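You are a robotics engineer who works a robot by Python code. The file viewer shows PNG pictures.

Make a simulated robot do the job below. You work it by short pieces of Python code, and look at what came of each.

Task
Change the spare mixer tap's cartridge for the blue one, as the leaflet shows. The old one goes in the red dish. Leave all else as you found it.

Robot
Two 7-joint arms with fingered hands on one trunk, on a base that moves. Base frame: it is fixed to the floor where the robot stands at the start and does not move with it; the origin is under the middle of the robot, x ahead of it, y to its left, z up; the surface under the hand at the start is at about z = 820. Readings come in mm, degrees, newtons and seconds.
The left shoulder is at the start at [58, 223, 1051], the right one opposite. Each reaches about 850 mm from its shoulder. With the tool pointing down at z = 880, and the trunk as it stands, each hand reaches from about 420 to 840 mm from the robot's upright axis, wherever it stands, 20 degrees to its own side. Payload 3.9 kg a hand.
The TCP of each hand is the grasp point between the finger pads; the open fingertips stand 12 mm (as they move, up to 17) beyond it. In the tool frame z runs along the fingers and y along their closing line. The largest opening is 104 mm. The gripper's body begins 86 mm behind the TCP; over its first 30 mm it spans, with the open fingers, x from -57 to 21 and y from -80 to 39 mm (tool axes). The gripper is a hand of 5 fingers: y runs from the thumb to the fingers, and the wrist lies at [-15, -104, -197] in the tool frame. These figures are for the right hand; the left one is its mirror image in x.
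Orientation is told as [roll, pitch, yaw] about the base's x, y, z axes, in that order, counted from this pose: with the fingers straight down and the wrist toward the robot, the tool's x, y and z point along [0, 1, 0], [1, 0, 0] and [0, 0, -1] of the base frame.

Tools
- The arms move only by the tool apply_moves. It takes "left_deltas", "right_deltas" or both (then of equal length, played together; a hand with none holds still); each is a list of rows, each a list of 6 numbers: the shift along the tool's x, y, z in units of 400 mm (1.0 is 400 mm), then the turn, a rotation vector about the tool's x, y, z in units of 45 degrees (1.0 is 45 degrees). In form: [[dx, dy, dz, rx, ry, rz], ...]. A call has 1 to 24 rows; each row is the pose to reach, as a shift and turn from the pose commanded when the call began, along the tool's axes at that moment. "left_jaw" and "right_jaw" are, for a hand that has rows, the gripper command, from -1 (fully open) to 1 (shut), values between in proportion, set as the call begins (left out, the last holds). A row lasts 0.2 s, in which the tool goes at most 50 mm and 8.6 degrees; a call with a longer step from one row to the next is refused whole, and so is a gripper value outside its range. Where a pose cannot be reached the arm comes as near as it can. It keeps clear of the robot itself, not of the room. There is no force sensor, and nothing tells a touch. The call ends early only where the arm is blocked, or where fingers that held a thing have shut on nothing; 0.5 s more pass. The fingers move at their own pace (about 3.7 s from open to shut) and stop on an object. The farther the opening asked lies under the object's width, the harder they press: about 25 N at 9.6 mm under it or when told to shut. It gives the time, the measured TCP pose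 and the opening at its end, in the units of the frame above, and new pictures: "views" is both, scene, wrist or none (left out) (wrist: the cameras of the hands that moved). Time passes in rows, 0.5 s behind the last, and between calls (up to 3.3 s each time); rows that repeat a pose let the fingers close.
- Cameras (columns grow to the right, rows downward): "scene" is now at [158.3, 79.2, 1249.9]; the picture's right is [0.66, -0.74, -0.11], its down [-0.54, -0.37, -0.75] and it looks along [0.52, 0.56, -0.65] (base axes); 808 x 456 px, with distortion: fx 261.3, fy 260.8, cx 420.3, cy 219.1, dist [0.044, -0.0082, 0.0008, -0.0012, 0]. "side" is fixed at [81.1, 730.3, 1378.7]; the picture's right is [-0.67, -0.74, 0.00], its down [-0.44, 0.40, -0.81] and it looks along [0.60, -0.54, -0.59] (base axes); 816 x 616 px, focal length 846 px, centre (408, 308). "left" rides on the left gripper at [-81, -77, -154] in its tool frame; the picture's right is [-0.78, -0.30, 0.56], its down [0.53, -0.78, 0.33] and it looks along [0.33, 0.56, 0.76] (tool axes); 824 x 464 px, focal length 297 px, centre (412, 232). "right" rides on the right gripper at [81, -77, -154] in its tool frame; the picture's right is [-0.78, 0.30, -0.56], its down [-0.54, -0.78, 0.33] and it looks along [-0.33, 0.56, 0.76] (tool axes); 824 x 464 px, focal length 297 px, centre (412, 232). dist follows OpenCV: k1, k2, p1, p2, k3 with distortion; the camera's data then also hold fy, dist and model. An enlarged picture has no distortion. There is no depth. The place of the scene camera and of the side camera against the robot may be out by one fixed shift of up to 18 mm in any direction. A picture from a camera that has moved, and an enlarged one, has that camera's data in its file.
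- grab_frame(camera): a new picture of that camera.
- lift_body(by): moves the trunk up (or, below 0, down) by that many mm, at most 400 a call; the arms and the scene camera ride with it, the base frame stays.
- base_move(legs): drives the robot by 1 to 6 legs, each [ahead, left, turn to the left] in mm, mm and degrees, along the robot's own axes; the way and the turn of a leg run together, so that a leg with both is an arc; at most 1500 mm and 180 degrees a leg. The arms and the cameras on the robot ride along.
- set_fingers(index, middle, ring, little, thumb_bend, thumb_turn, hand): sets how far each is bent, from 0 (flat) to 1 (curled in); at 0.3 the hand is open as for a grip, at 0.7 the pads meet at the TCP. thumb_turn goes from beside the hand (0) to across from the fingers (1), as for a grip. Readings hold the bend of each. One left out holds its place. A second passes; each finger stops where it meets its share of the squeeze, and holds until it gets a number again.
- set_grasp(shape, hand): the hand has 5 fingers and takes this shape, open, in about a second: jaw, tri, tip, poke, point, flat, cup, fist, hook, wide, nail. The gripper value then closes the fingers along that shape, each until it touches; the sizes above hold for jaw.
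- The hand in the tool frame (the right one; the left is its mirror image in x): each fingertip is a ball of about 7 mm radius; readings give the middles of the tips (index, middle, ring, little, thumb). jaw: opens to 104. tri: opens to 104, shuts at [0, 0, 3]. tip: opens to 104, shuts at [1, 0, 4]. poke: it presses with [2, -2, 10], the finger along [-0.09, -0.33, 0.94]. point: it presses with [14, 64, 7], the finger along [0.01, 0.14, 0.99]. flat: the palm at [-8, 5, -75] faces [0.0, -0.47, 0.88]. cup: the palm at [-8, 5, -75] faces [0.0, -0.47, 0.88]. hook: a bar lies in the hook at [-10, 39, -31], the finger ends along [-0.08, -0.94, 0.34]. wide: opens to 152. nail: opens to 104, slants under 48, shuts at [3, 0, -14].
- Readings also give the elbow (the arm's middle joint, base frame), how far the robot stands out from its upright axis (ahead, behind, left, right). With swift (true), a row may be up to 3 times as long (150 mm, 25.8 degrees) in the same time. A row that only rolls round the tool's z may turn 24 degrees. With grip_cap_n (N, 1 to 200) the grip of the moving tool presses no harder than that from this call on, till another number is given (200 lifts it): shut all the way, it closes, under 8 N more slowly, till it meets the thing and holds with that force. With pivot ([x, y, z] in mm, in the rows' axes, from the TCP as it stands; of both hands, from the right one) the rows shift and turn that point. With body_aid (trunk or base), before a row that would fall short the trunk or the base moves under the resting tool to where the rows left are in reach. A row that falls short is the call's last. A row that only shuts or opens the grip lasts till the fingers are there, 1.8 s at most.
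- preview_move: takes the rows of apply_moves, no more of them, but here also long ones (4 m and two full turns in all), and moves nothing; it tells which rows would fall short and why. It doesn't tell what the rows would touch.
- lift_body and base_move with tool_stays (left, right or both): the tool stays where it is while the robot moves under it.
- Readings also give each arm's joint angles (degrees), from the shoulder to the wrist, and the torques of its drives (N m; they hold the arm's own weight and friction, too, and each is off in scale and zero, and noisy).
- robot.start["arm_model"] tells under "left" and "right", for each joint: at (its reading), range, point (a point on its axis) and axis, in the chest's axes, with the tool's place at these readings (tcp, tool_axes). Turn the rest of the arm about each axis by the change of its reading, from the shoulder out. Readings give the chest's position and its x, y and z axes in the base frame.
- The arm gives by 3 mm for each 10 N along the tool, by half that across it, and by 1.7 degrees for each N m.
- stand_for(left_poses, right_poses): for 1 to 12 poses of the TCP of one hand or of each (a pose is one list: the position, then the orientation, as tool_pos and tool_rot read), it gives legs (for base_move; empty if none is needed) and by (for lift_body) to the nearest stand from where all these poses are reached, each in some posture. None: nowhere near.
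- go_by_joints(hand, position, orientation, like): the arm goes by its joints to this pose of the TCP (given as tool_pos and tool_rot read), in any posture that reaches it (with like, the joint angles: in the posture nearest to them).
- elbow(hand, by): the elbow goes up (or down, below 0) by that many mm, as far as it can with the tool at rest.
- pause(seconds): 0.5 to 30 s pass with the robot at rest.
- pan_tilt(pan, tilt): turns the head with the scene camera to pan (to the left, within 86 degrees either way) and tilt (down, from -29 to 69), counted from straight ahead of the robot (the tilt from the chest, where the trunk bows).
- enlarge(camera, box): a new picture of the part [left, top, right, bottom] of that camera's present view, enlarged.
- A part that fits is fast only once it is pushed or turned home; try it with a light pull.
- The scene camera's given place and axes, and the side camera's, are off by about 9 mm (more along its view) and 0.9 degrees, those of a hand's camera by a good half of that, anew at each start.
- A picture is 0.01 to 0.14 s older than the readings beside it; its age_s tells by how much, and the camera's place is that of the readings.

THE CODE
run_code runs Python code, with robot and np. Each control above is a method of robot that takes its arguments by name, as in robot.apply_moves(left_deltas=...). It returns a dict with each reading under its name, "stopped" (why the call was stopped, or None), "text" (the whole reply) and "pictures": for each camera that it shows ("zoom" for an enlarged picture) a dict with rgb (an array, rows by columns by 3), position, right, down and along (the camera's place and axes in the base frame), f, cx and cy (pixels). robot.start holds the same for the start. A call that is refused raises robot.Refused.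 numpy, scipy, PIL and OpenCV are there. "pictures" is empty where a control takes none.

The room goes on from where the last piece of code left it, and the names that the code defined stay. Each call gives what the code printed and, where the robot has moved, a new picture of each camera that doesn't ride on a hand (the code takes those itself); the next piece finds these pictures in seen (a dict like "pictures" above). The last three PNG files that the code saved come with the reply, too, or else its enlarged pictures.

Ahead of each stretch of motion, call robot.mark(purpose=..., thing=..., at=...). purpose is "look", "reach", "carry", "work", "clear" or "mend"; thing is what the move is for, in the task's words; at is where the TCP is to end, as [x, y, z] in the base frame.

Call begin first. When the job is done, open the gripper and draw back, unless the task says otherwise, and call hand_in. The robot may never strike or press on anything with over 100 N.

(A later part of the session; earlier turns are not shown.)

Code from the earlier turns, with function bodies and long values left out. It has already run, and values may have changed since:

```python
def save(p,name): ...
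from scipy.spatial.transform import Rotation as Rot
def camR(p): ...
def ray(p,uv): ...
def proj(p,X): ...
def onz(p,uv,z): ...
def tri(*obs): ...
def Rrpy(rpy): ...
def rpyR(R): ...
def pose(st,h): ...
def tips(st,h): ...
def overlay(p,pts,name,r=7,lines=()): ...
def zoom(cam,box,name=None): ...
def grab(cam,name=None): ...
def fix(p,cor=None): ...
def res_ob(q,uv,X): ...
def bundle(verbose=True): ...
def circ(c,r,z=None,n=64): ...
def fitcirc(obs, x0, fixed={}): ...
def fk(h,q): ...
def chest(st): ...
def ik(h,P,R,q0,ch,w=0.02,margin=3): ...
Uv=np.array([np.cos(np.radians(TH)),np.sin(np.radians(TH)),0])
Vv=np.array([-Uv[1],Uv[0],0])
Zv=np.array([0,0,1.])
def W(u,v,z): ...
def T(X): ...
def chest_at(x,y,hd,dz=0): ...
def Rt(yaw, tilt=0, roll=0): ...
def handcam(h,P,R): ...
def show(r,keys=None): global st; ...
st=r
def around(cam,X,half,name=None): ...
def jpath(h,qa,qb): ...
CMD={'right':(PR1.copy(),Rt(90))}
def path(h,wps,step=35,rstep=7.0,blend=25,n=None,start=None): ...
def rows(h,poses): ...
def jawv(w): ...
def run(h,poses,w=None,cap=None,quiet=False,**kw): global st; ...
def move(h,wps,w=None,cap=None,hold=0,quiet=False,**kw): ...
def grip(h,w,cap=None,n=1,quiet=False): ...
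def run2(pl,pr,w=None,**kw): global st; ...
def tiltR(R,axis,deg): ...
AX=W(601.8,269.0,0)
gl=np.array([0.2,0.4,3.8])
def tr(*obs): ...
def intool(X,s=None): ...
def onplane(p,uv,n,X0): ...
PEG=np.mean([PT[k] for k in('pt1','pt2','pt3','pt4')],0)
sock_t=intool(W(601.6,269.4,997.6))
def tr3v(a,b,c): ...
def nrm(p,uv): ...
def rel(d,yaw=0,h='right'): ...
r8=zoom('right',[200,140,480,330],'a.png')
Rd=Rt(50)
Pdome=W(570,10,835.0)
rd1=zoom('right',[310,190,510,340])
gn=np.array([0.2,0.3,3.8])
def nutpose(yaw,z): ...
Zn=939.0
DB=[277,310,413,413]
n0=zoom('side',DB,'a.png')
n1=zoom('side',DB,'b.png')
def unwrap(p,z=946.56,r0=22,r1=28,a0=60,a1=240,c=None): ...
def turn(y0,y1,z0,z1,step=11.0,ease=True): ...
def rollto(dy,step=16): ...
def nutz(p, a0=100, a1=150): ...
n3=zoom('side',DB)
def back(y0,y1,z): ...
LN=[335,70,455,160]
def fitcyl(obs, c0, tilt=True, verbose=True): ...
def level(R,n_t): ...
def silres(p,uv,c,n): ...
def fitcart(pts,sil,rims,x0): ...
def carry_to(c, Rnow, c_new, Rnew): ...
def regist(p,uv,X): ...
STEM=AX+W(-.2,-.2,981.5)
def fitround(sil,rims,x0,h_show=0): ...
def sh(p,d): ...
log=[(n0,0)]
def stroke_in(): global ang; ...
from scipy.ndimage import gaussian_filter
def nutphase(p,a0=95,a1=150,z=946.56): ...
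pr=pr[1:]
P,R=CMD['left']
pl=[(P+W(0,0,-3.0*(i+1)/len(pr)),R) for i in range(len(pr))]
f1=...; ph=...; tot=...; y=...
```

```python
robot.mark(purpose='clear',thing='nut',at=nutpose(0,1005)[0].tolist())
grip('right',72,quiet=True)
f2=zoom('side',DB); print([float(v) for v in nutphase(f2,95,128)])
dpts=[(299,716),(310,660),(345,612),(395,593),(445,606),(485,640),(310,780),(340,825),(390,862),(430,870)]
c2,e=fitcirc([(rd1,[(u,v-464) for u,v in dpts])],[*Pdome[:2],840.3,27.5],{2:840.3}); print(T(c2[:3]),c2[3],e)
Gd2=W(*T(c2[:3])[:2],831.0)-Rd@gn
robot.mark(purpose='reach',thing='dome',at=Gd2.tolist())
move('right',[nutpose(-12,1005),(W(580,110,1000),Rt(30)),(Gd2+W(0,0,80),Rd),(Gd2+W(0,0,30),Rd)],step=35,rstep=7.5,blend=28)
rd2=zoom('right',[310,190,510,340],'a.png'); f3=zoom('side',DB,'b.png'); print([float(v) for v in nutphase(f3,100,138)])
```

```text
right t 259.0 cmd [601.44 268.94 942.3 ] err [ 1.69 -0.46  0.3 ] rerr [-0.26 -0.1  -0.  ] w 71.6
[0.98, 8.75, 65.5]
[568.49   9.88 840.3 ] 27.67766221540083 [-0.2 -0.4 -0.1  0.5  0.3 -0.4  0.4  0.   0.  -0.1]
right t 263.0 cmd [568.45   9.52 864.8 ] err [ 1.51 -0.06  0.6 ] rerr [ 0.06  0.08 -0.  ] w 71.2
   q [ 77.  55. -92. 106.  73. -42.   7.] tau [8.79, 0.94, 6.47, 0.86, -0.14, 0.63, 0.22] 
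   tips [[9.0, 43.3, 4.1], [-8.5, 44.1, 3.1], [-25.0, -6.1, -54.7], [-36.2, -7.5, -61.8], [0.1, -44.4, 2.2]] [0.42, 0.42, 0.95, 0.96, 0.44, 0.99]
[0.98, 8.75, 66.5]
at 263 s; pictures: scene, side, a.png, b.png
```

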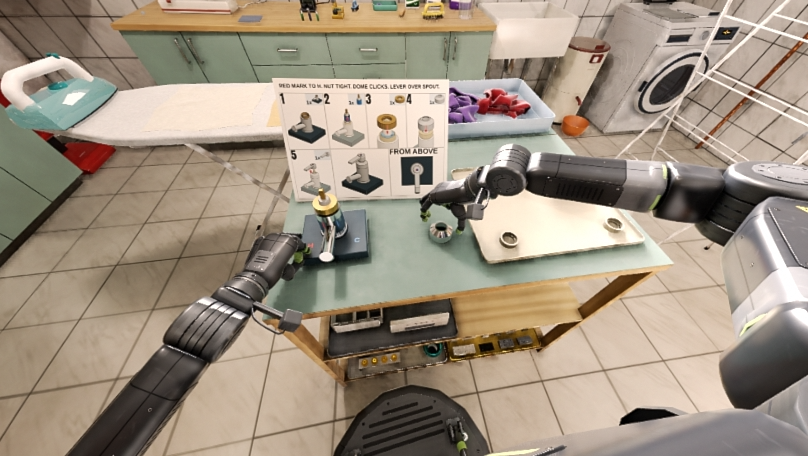

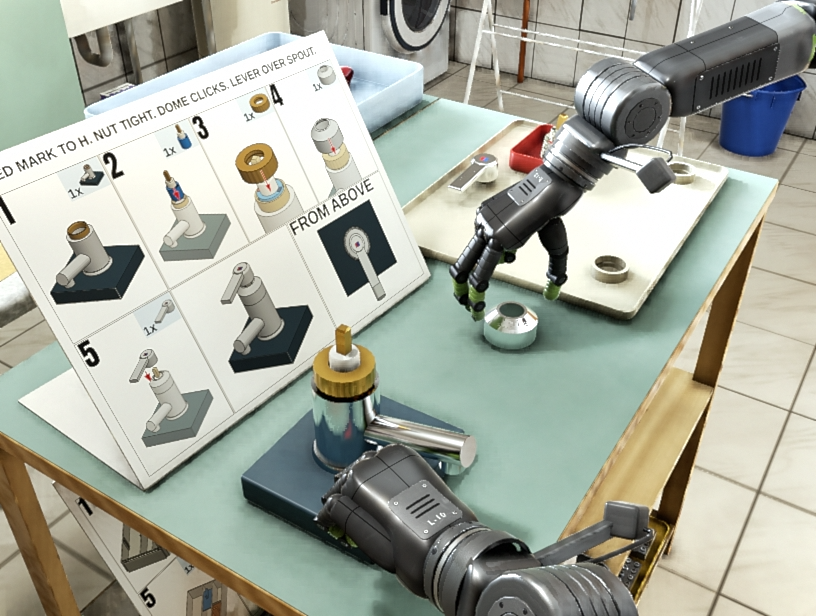

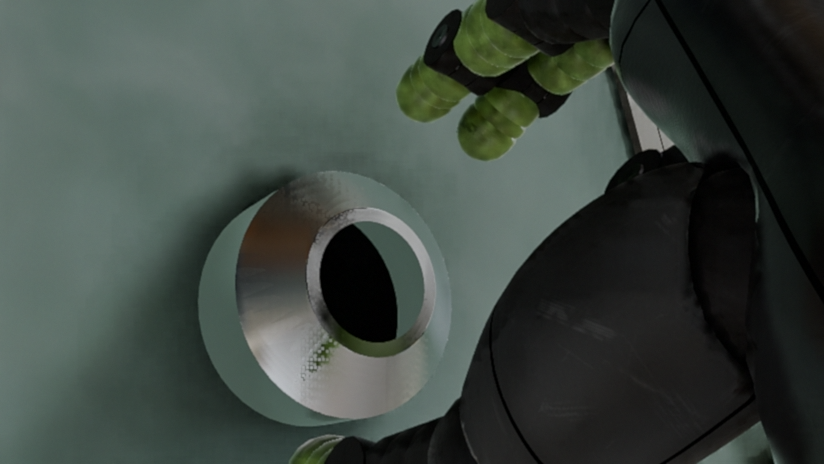

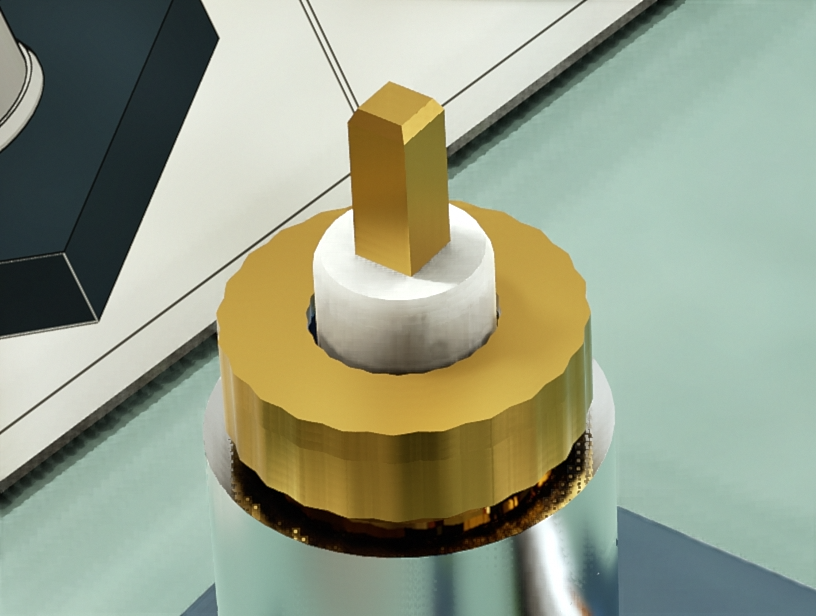

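```python
c2,e=fitcirc([(rd2,[(235,285),(245,232),(278,188),(330,170),(385,187),(428,230),(451,300),(440,365),(400,407),(355,419),(295,400),(252,350)])],[*Pdome[:2],840.3,27.5],{2:840.3}); print(T(c2[:3]),c2[3],e)
Gd2=W(*T(c2[:3])[:2],831.0)-Rd@gn-W(.7,0,.3)
move('right',[(Gd2,Rd)],step=12,quiet=True)
grip('right',0,cap=200)
Gh=AX+W(0,0,939.2)-Rd@gn
robot.mark(purpose='carry',thing='dome',at=Gh.tolist())
ps=path('right',[(Gd2+W(0,0,70),Rd),(W(585,150,1012),Rd),(Gh+W(0,0,72),Rd),(Gh+W(0,0,44),Rd)],step=32,blend=22)+[(Gh+W(0,0,d),Rd) for d in (34,27,24)]
run('right',ps)
m_l=zoom('left',[310,45,465,165],'a.png'); m_d=zoom('side',DB,'c.png'); m_r=zoom('right',[310,190,510,340],'b.png')
```

```text
[570.63  10.43 840.3 ] 28.115660632574908 [-0.   0.   0.3  0.3 -0.3 -0.4 -0.1  0.4  0.1 -0.1 -0.1 -0.2]
right t 264.3 cmd [569.89  10.08 834.5 ] err [ 2.09 -0.48  0.  ] rerr [ 0.06  0.08 -0.  ] w 71.2
right t 266.2 cmd [569.89  10.08 834.5 ] err [ 2.09 -0.48  0.1 ] rerr [ 0.06  0.08 -0.  ] w 44.2
   q [ 73.  54. -92. 103.  71. -39.   7.] tau [9.36, 1.74, 6.53, 0.9, -0.02, 0.59, 0.2] 
   tips [[7.8, 31.3, 3.6], [-8.5, 29.8, 4.3], [-24.1, -6.3, -61.0], [-36.0, -8.1, -67.1], [0.4, -32.3, 2.8]] [0.51, 0.53, 0.99, 1.0, 0.55, 1.0]
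right t 270.6 cmd [601.76 268.64 967.  ] err [ 0.18 -0.33  0.4 ] rerr [ 0.06  0.08 -0.1 ] w 43.1
   q [ 89.  14. -88.  84.  70. -57.  28.] tau [12.69, -0.55, 6.84, -0.01, -0.36, 0.53, 0.19] 
   tips [[9.3, 30.7, 3.7], [-8.5, 29.8, 4.3], [-25.1, -4.0, -66.4], [-36.7, -5.2, -70.1], [0.4, -32.3, 2.8]] [0.51, 0.53, 1.0, 1.0, 0.55, 1.0]
at 271 s; pictures: scene, side, a.png, c.png, b.png
```

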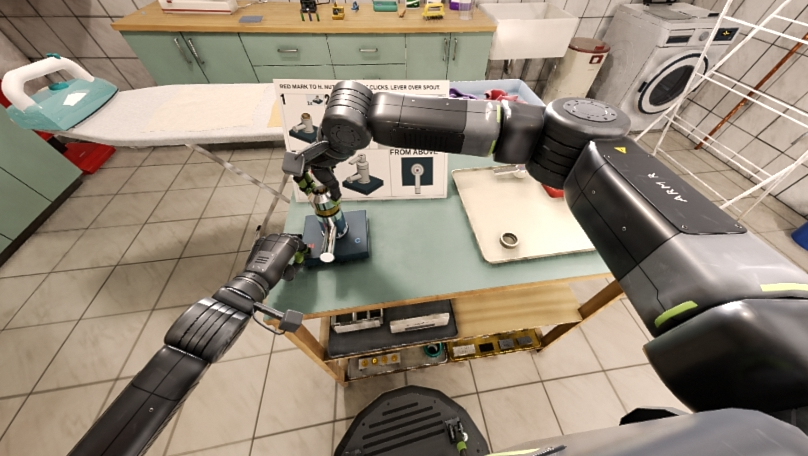

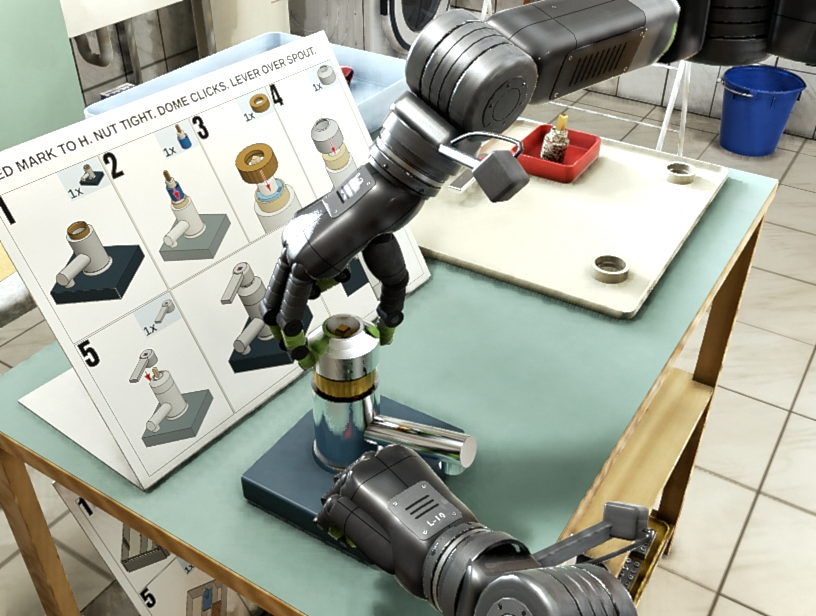

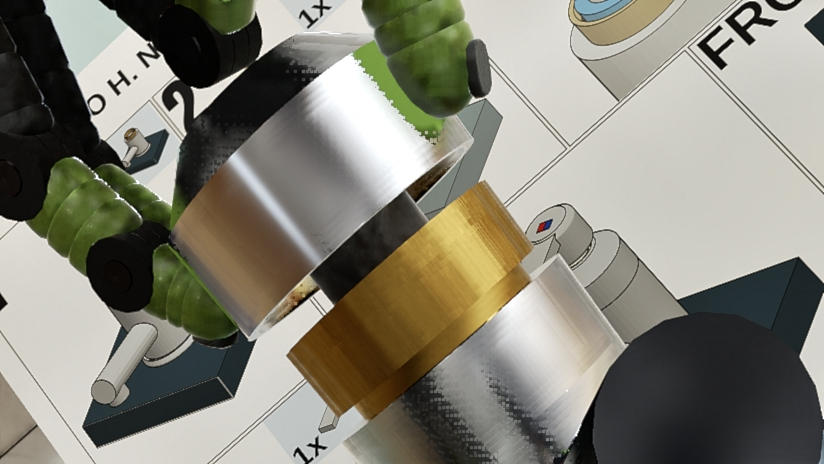

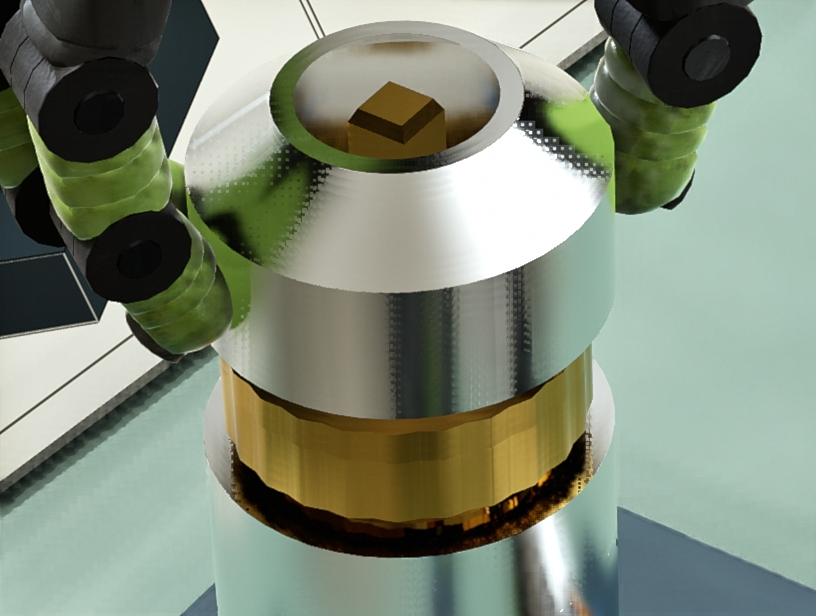

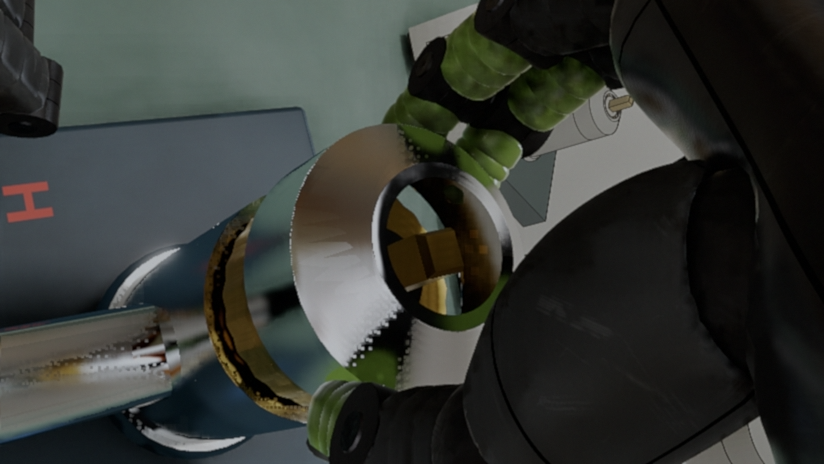

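```python
m_r2=regist(m_r,(446,252),STEM)
print('nut sil L',[round(silres(m_l,uv,AX,Zv),2) for uv in [(287,355),(337,415),(484,181),(533,248)]],'body',[round(silres(m_l,uv,AX,Zv),2) for uv in [(342,441),(560,255),(625,342)]],'dome',[round(silres(m_l,uv,AX,Zv),2) for uv in [(169,240),(250,340),(473,139),(458,117)]])
m_l2=regist(m_l,(385.5,268),AX+W(0,0,946.4))
cd,nd=fitround([(m_l2,(169,240),27.5),(m_l2,(250,340),27.5),(m_l2,(473,139),27.5)],
 [(m_d,[(185,165),(215,228),(290,277),(400,293),(500,275),(580,225),(613,160),(580,85),(225,90)],20.8,27.7),(m_d,[(240,372),(310,408),(405,419),(500,400),(580,353),(614,290)],0,27.7),(m_d,[(270,95),(310,150),(398,172),(490,145),(524,92),(480,40),(395,21),(310,40)],31.7,16.3),
  (m_r2,[(291,245),(302,185),(338,140),(388,124),(440,137),(302,310),(335,358)],20.8,27.7),(m_r2,[(244,280),(256,335),(290,378),(255,215)],0,27.7),(m_r2,[(372,230),(390,180),(435,163),(490,195),(513,260),(460,331),(395,297)],31.7,16.3)],AX+W(0,0,952))
```

```text
shift [-0.31 -0.2  -0.26]
nut sil L [np.float64(24.48), np.float64(24.52), np.float64(-24.58), np.float64(-24.57)] body [np.float64(27.04), np.float64(-27.8), np.float64(-28.09)] dome [np.float64(27.53), np.float64(28.03), np.float64(-27.39), np.float64(-27.52)]
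shift [0.07 0.48 0.15]
c [600.71 270.01 952.73] lean u,v [-0.76 -0.23] at h [600.71 270.01 952.73] res [-0.4  0.   0.1  0.4 -0.4 -0.1 -0.1 -0.1 -0.3  0.   0.4  0.5 -0.1  0.1 -0.  -0.3 -0.1  0.1  0.2 -0.1  0.2  0.1 -0.  -0.6 -0.3  0.3 -0.3 -0.1  0.1  0.1 -0.1
  0.2 -0.3 -0.   0.4 -0.2  0.1  0.3  0.3 -0.2 -0.5 -0.5 -0.1  0. ]
at 271 s; pictures: none, as the robot has not moved
```

```python
M=Rot.from_rotvec(np.cross(nd,Zv)).as_matrix()
Ph,Rh=carry_to(cd-W(0,.3,0),np.eye(3),AX+W(0,0,927.8),M); print(T(Ph),rpyR(Rh))
robot.mark(purpose='work',thing='dome',at=Ph.tolist())
run('right',[(Ph+W(0,0,d),Rh) for d in (23.5,21,18.5,16,12,8,4.5,2)])
h1=zoom('left',LN,'a.png'); zoom('side',DB,'c.png')
```

```text
[603.04 267.99 942.06] [ 0.43  0.66 66.6 ]
right t 272.4 cmd [603.04 267.99 944.06] err [ 0.65 -0.82  1.24] rerr [ 0.    0.21 -0.1 ] w 43.1
   q [ 87.  14. -90.  83.  70. -55.  28.] tau [12.26, -1.67, 6.6, -0.05, -0.31, 0.51, 0.18] 
   tips [[9.3, 30.7, 3.7], [-8.5, 29.8, 4.3], [-25.1, -4.0, -66.4], [-36.7, -5.2, -70.1], [0.4, -32.3, 2.8]] [0.51, 0.53, 1.0, 1.0, 0.55, 1.0]
at 272 s; pictures: scene, side, a.png, c.png
```

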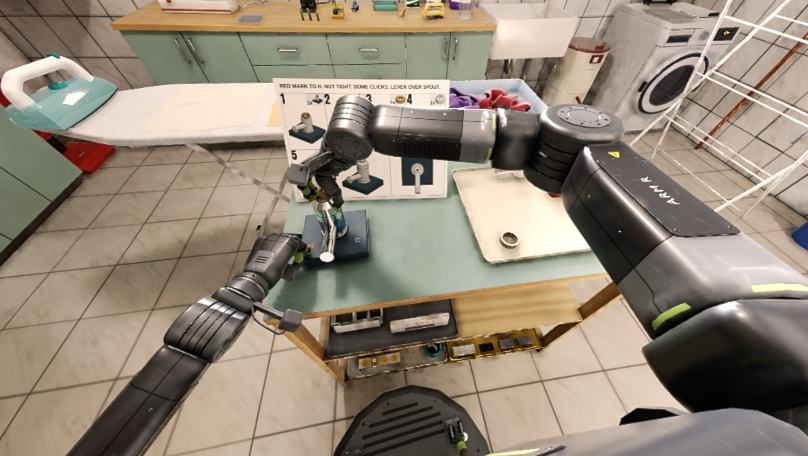

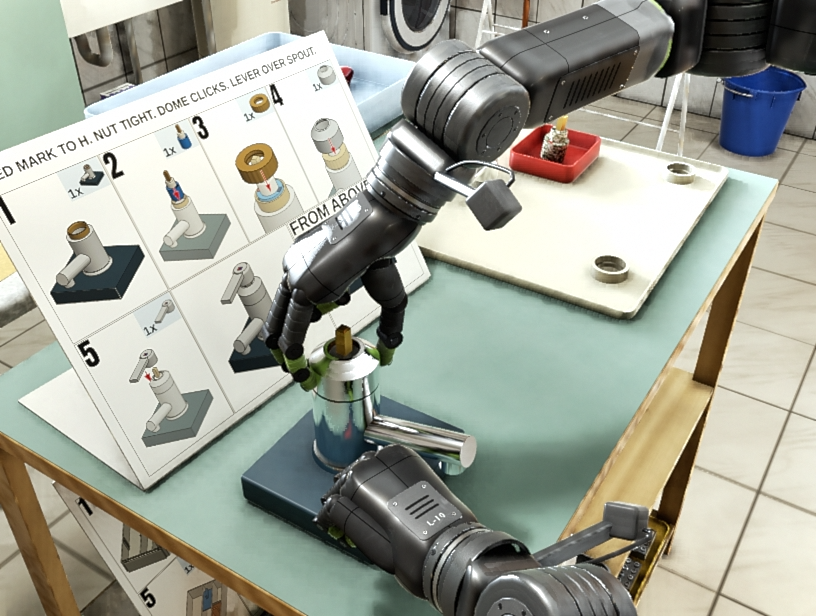

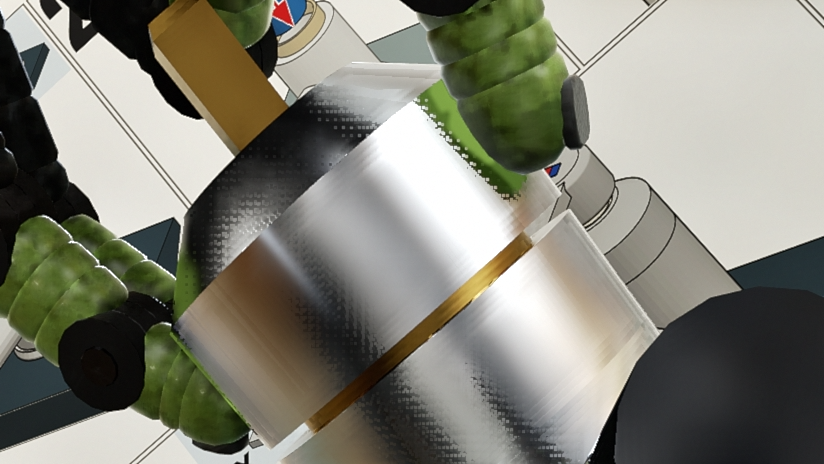

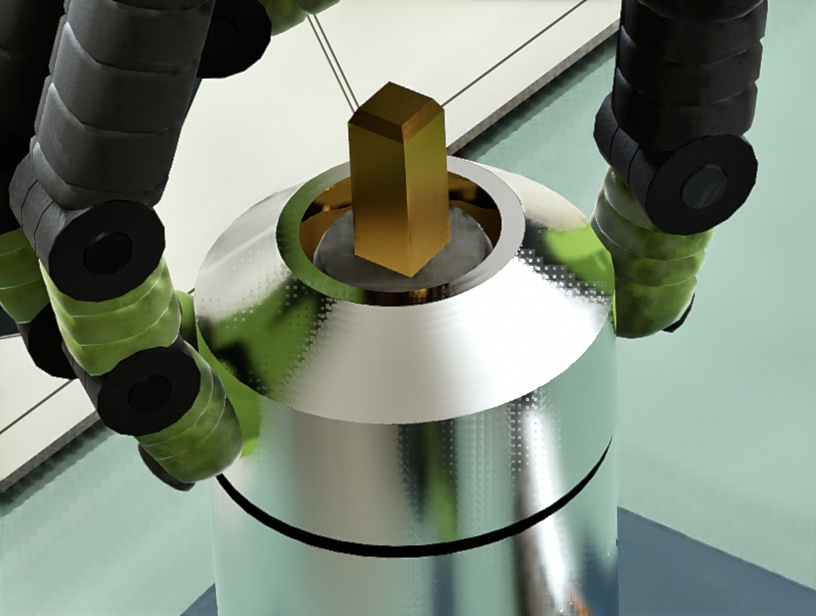

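```python
run('right',[(Ph+W(-.3,.2,d),Rh) for d in (0.5,-1,-2.5,-4,-5.5,-6.5)])
h2=zoom('left',LN,'a.png'); h2d=zoom('side',DB,'c.png')
```

```text
right t 273.8 cmd [602.74 268.19 935.56] err [1.58 0.04 6.64] rerr [ 0.33 -0.32 -0.1 ] w 43.2
   q [ 87.  14. -90.  83.  69. -55.  28.] tau [8.84, -1.85, 3.46, -0.43, 0.13, -0.06, 0.1] 
   tips [[9.3, 30.7, 3.7], [-8.5, 29.8, 4.3], [-25.1, -4.0, -66.4], [-36.7, -5.2, -70.1], [0.4, -32.3, 2.8]] [0.52, 0.53, 1.0, 1.0, 0.55, 1.0]
at 274 s; pictures: scene, side, a.png, c.png
```

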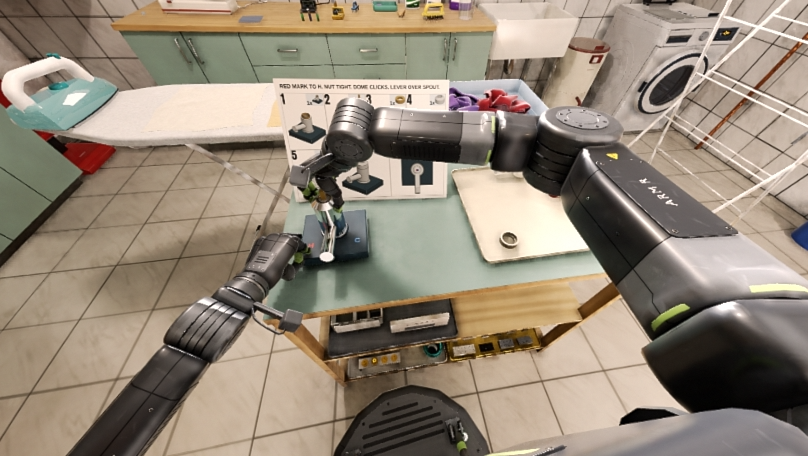

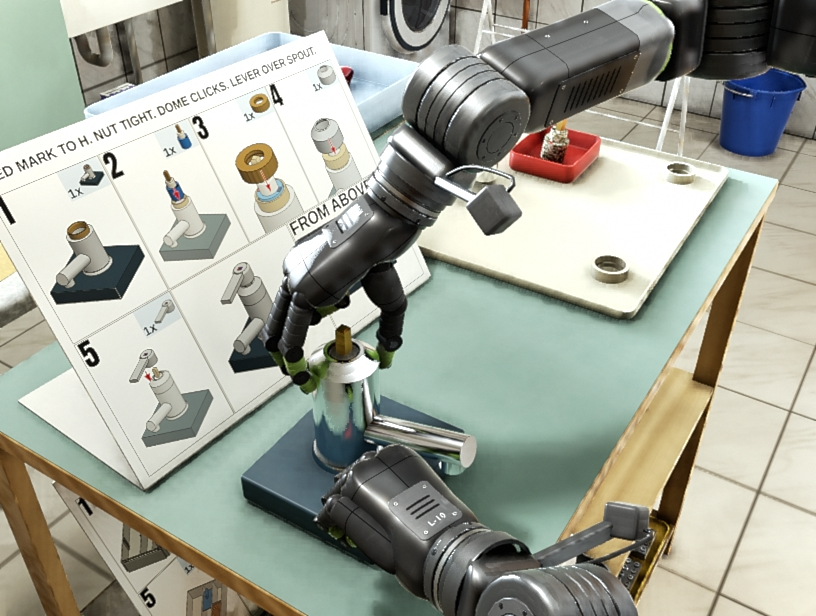

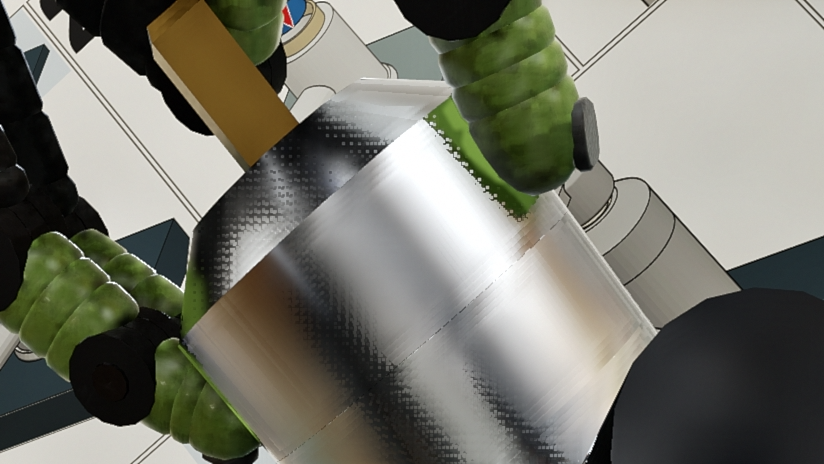

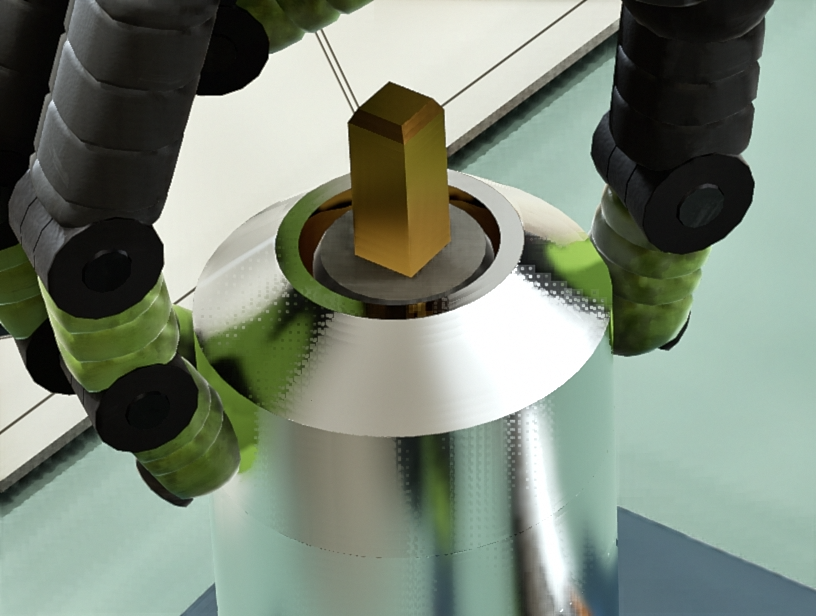

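```python
run('right',[(Ph+W(-.3,.2,d),Rh) for d in (-3.5,-1,0.3,1.3)])
h3=zoom('left',LN,'a.png'); h3d=zoom('side',DB,'c.png')
```

```text
right t 274.8 cmd [602.74 268.19 943.36] err [ 0.62 -0.72 -0.56] rerr [ 0.02  0.07 -0.  ] w 43.1
   q [ 87.  14. -90.  83.  69. -55.  28.] tau [13.22, -0.11, 7.25, 0.34, -0.07, 0.3, 0.21] 
   tips [[9.3, 30.7, 3.7], [-8.5, 29.8, 4.3], [-25.1, -4.0, -66.4], [-36.7, -5.2, -70.1], [0.4, -32.3, 2.8]] [0.51, 0.53, 1.0, 1.0, 0.55, 1.0]
at 275 s; pictures: scene, side, a.png, c.png
```

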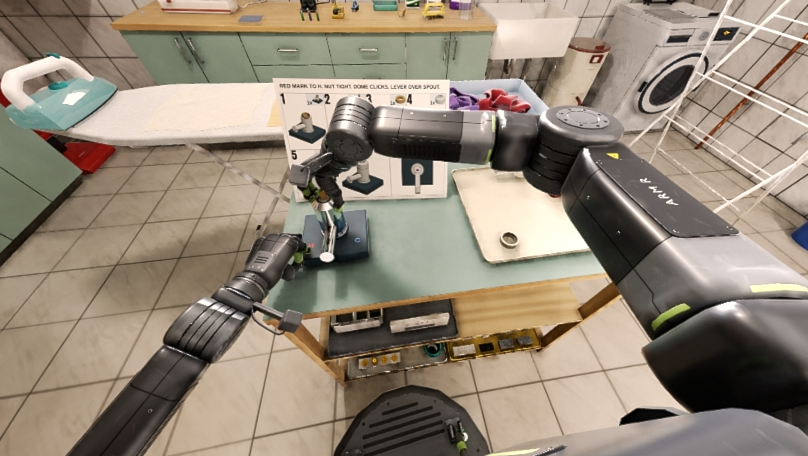

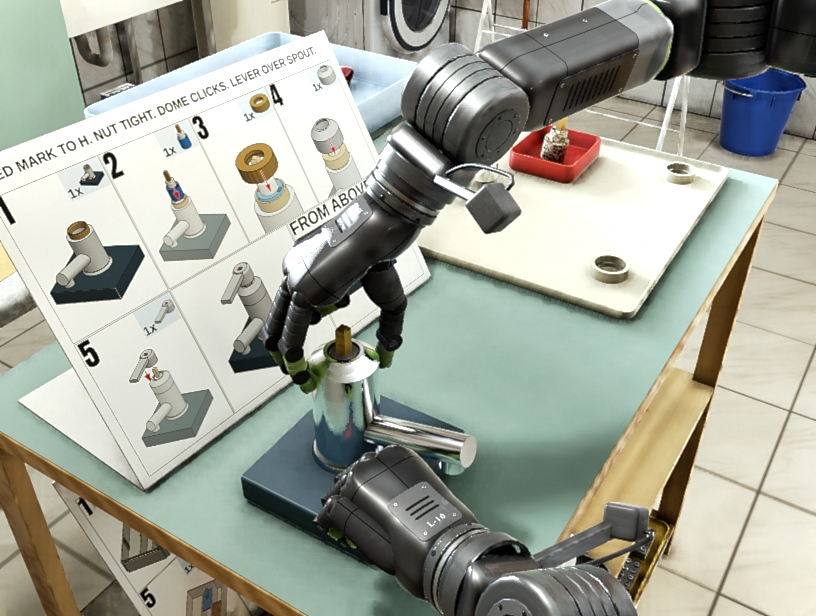

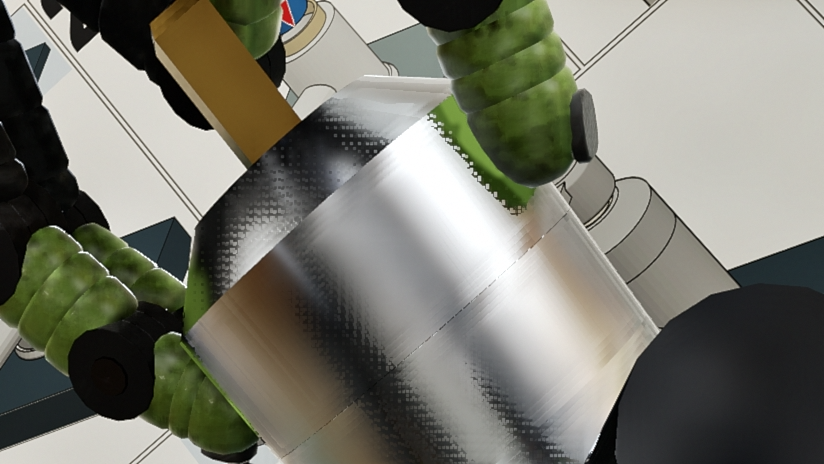

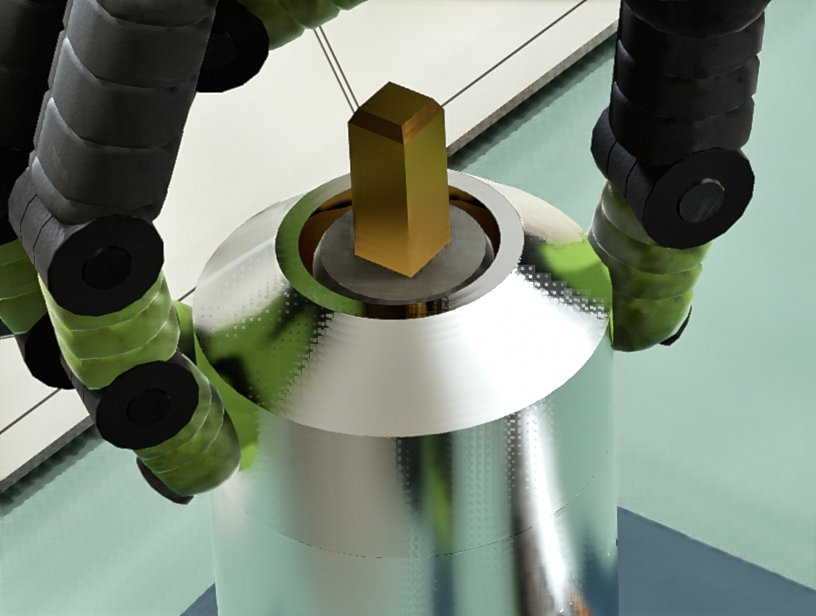

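```python
def jac(h,q):
    J=np.zeros((6,7)); p0,R0_,_=fk(h,q); cR=chest(st)[1]
    for i in range(7):
        d=np.array(q,float); d[i]+=.01; p,R,_=fk(h,d)
        J[:3,i]=T(cR@(p-p0))/1000/np.radians(.01); J[3:,i]=T(cR@Rot.from_matrix(R@R0_.T).as_rotvec())/np.radians(.01)
    return J
J=jac('right',st['right_joint angles']); t0=np.array([12.45,-1.1,6.7,-0.03,-0.33,.52,.18])
for t in ([8.84,-1.85,3.46,-0.43,0.13,-0.06,0.1],st['right_joint torques']): print(np.linalg.lstsq(J[:3].T,np.array(t)-t0,rcond=None)[0])
run('right',[(Ph+W(-.3,.2,d),Rh) for d in (2.0,2.7)])
print(np.linalg.lstsq(J[:3].T,np.array(st['right_joint torques'])-t0,rcond=None)[0])
h4=zoom('left',LN,'a.png'); h4d=zoom('side',DB,'c.png')
```

```text
[ 0.67  1.92 -8.11]
[-2.21 -3.27  2.91]
right t 275.4 cmd [602.74 268.19 944.76] err [ 0.47 -0.88 -1.66] rerr [ 0.02  0.07 -0.  ] w 43.3
   q [ 87.  14. -90.  83.  69. -55.  28.] tau [13.91, -0.76, 8.12, 0.67, -0.12, 0.55, 0.3] 
   tips [[9.3, 30.7, 3.7], [-8.5, 29.8, 4.3], [-25.1, -4.0, -66.4], [-36.7, -5.2, -70.1], [0.4, -32.3, 2.8]] [0.51, 0.52, 1.0, 1.0, 0.55, 1.0]
[-2.43 -2.25  4.43]
at 275 s; pictures: scene, side, a.png, c.png
```

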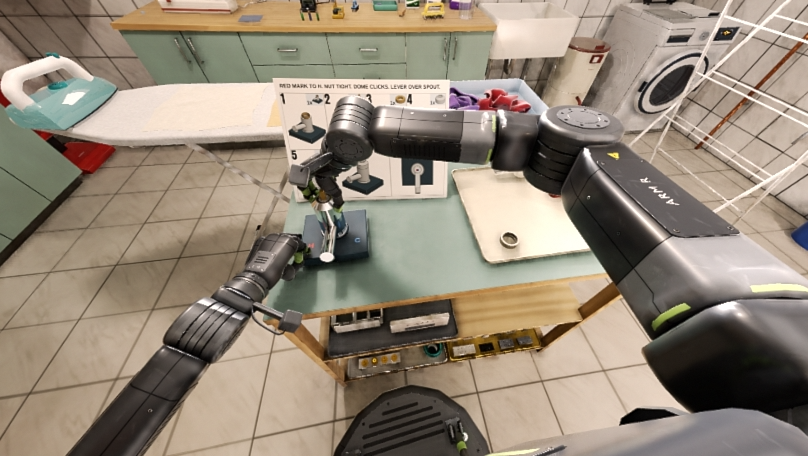

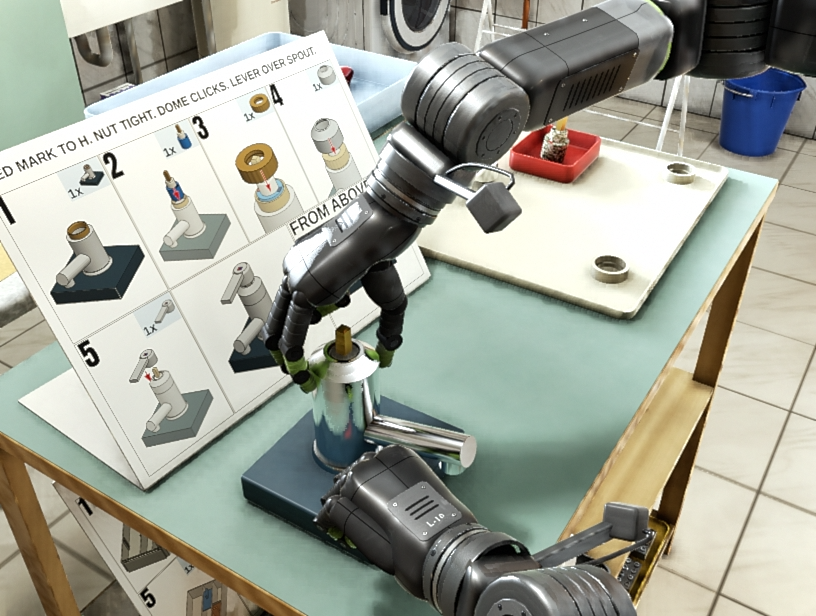

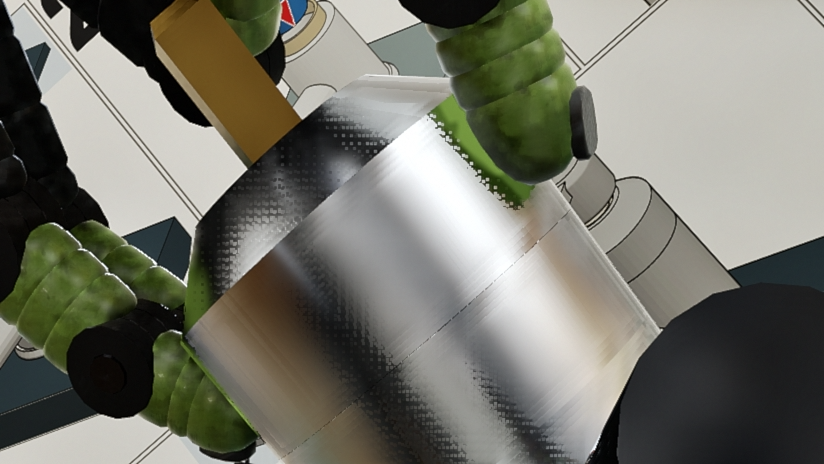

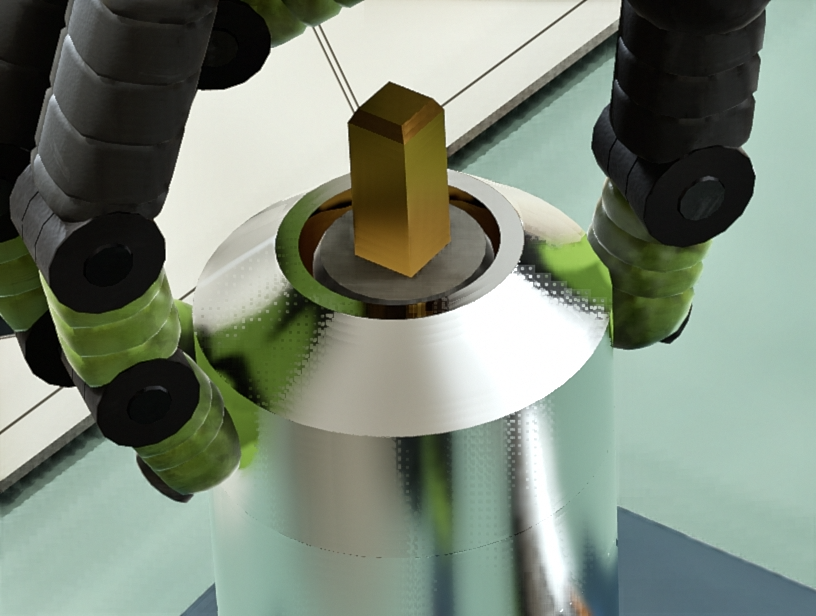

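```python
robot.mark(purpose='clear',thing='dome',at=(Ph+W(0,0,65)).tolist())
run('right',[(Ph+W(-.3,.2,0.5),Rh)]*4,w=70,quiet=True)
Rg=tiltR(Rt(0),Uv,-3.5); hubp=W(752.5,-283.3,847.8); Gl=hubp-Rg@gl; print(T(-Rg[:,2]))
robot.mark(purpose='reach',thing='lever',at=Gl.tolist())
move('right',[rel((0,0,68)),(W(615,-50,1010),Rt(22)),(Gl+W(-6,10,85),Rg),(Gl+W(0,0,32),Rg)],step=40,blend=40)
g_r=zoom('right',[230,170,480,340],'a.png'); g_d=around('side',PEG+W(0,10,15),60,'b.png'); g_s=around('scene',PEG+W(0,20,15),40,'c.png')
```

```text
right t 276.6 cmd [602.74 268.19 942.56] err [-0.71  0.41  0.54] rerr [-0.06  0.14 -0.2 ] w 71.7
[-0.    0.06  1.  ]
right t 281.6 cmd [ 752.1  -283.27  883.61] err [ 0.43 -1.07  0.69] rerr [-0.2  0.2 -0.1] w 71.0
   q [ 81.  51. -89.  53.  80. -44.   9.] tau [11.21, 1.38, 5.42, -0.77, -0.02, 0.6, 0.16] 
   tips [[8.6, 41.9, 4.5], [-9.3, 41.2, 3.8], [-25.3, -7.2, -54.9], [-36.2, -7.4, -62.4], [0.3, -42.8, 3.2]] [0.43, 0.43, 0.95, 0.96, 0.43, 0.99]
at 282 s; pictures: scene, side, a.png, b.png, c.png
```

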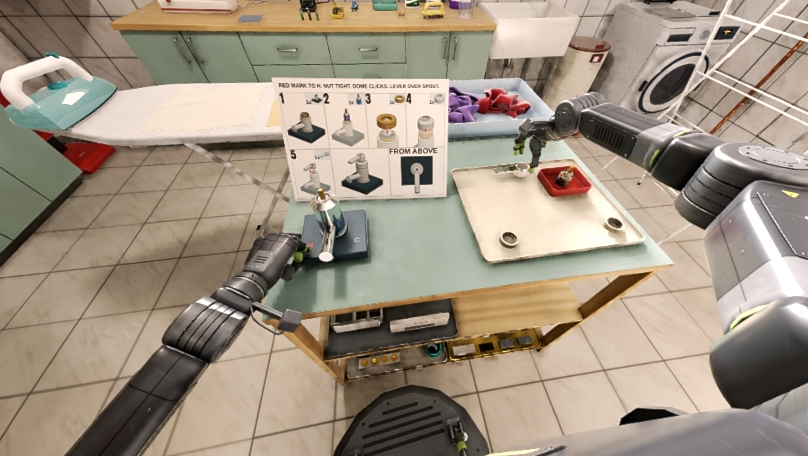

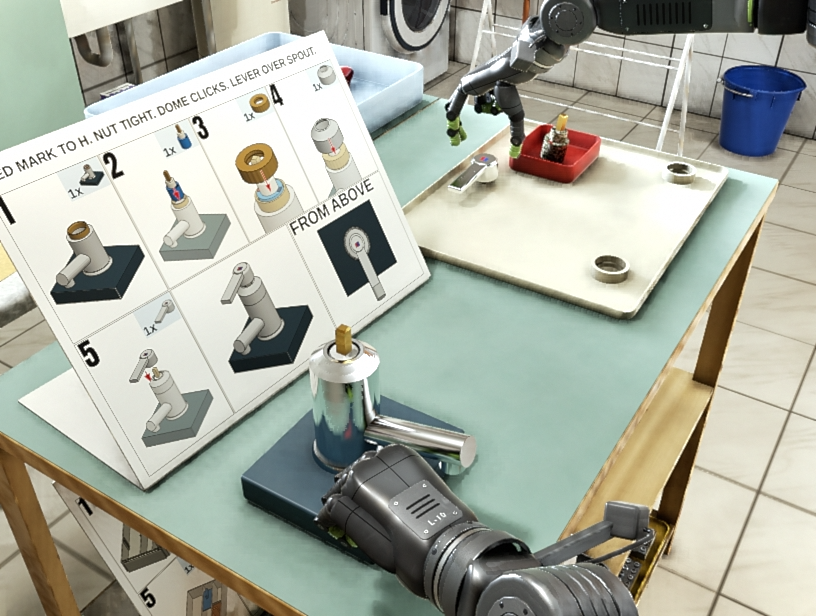

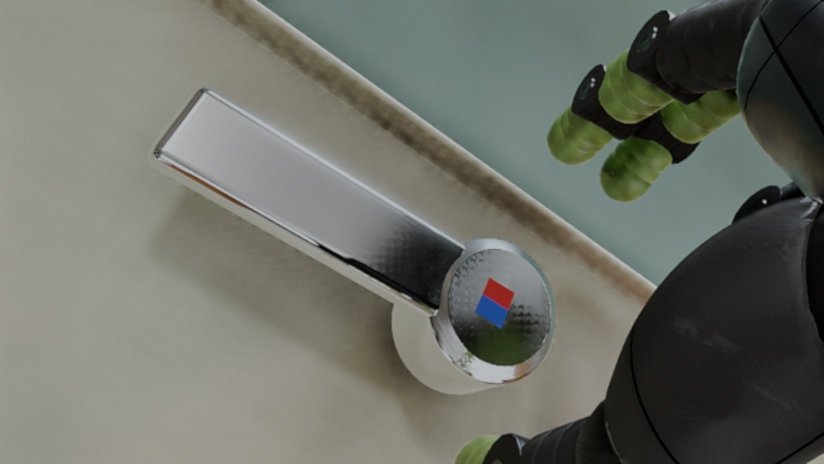

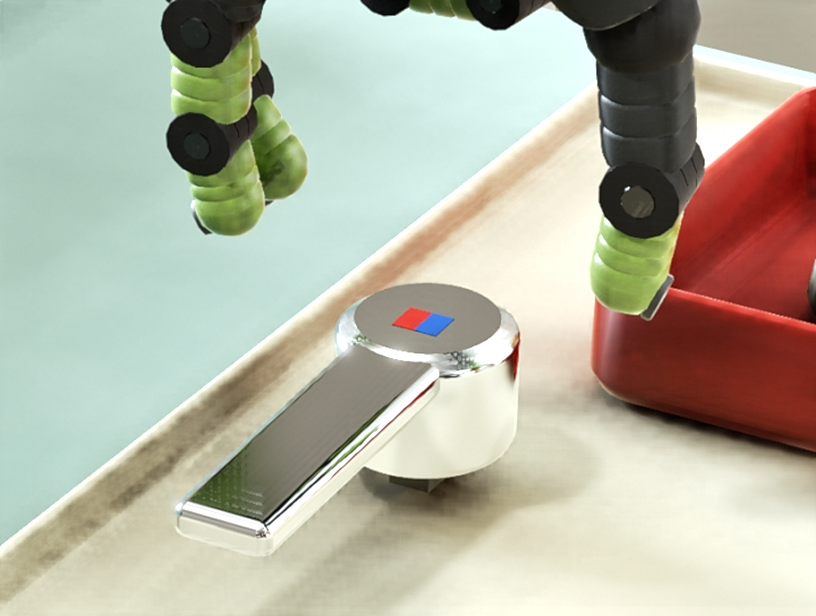

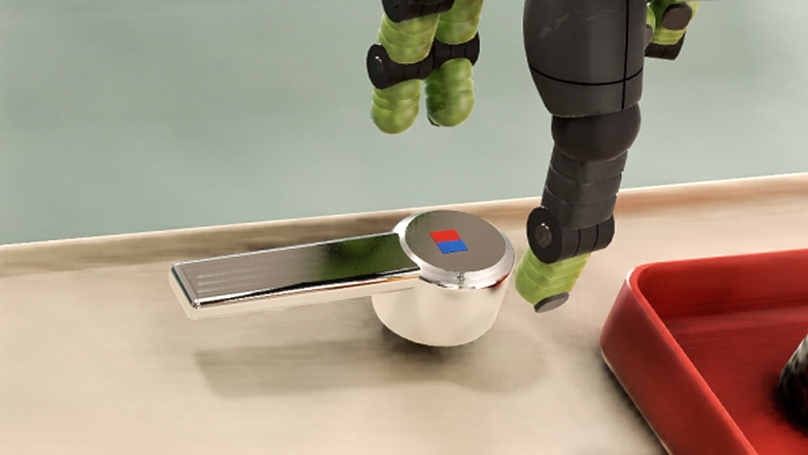

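```python
mk=tr((g_r,(495,303)),(g_d,(423,321)),(g_s,(449,242))); mk1=onz(fix(g_r),(495,303),861.7); print(T(mk1),T(onz(fix(r8),(587,317),861.7)))
hubp=(mk1+onz(fix(r8),(587,317),861.7))/2+W(0,-3.0,-14.2); Gl=hubp-Rg@gl+W(-.3,.3,0); print(T(Gl))
move('right',[(Gl,Rg)],step=12,w=54,quiet=True)
grip('right',0,cap=24)
Rtap=tiltR(Rt(90),Vv,3.0); Ptap=STEM-Rtap@sock_t
robot.mark(purpose='carry',thing='lever',at=(Ptap-W(0,0,18)).tolist())
ps=[(Gl+W(0,-.1,2),tiltR(Rt(0),Uv,-1.5))]+[(Gl+W(0,-.2,d),Rt(0)) for d in (5,10,17,27,40)]
run('right',ps+path('right',[(Gl+W(-5,8,85),Rt(4)),(W(620,-50,1015),Rt(45)),(Ptap+W(0,-40,38),Rtap),(Ptap+W(0,0,22),Rtap),(Ptap+W(0,0,8),Rtap)],start=ps[-1],step=42,rstep=7.5,blend=35))
m_l=zoom('left',[300,20,420,110],'a.png'); m_d=zoom('side',[285,260,465,395],'c.png'); m_r=zoom('right',[230,170,480,340],'b.png')
```

```text
[ 754.25 -280.05  861.1 ] [2.3, 1.3, 1.4]
[ 752.27 -281.24  861.7 ] [ 752.   -280.48  861.7 ]
[ 751.44 -283.53  851.31]
right t 282.9 cmd [ 751.44 -283.53  851.31] err [ 0.92 -0.34 -0.41] rerr [-0.1  0.1  0. ] w 53.4
right t 284.6 cmd [ 751.44 -283.53  851.31] err [ 0.71 -0.7  -1.01] rerr [-0.2  0.1 -0.1] w 28.5
   q [ 77.  49. -88.  50.  80. -40.   8.] tau [11.92, 2.44, 4.81, -0.38, 0.02, 0.48, 0.22] 
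   tips [[9.4, 22.3, 3.3], [-8.9, 21.0, 4.0], [-25.1, -6.9, -60.6], [-36.1, -8.0, -65.9], [-0.3, -24.5, 2.3]] [0.58, 0.59, 0.98, 0.99, 0.57, 1.0]
right t 290.4 cmd [ 602.44  268.03 1006.57] err [ 1.99 -1.5   0.33] rerr [ 0.3 -0.1 -0.2] w 27.0
   q [ 89.   9. -79.  63. 106. -68. -35.] tau [13.44, -1.21, 6.38, 0.4, 0.84, 0.45, 0.2] 
   tips [[9.4, 22.3, 3.3], [-8.9, 21.0, 4.0], [-25.8, -3.7, -65.5], [-36.5, -6.1, -70.9], [0.5, -22.9, 3.1]] [0.58, 0.6, 1.0, 1.0, 0.57, 1.0]
at 290 s; pictures: scene, side, a.png, c.png, b.png
```

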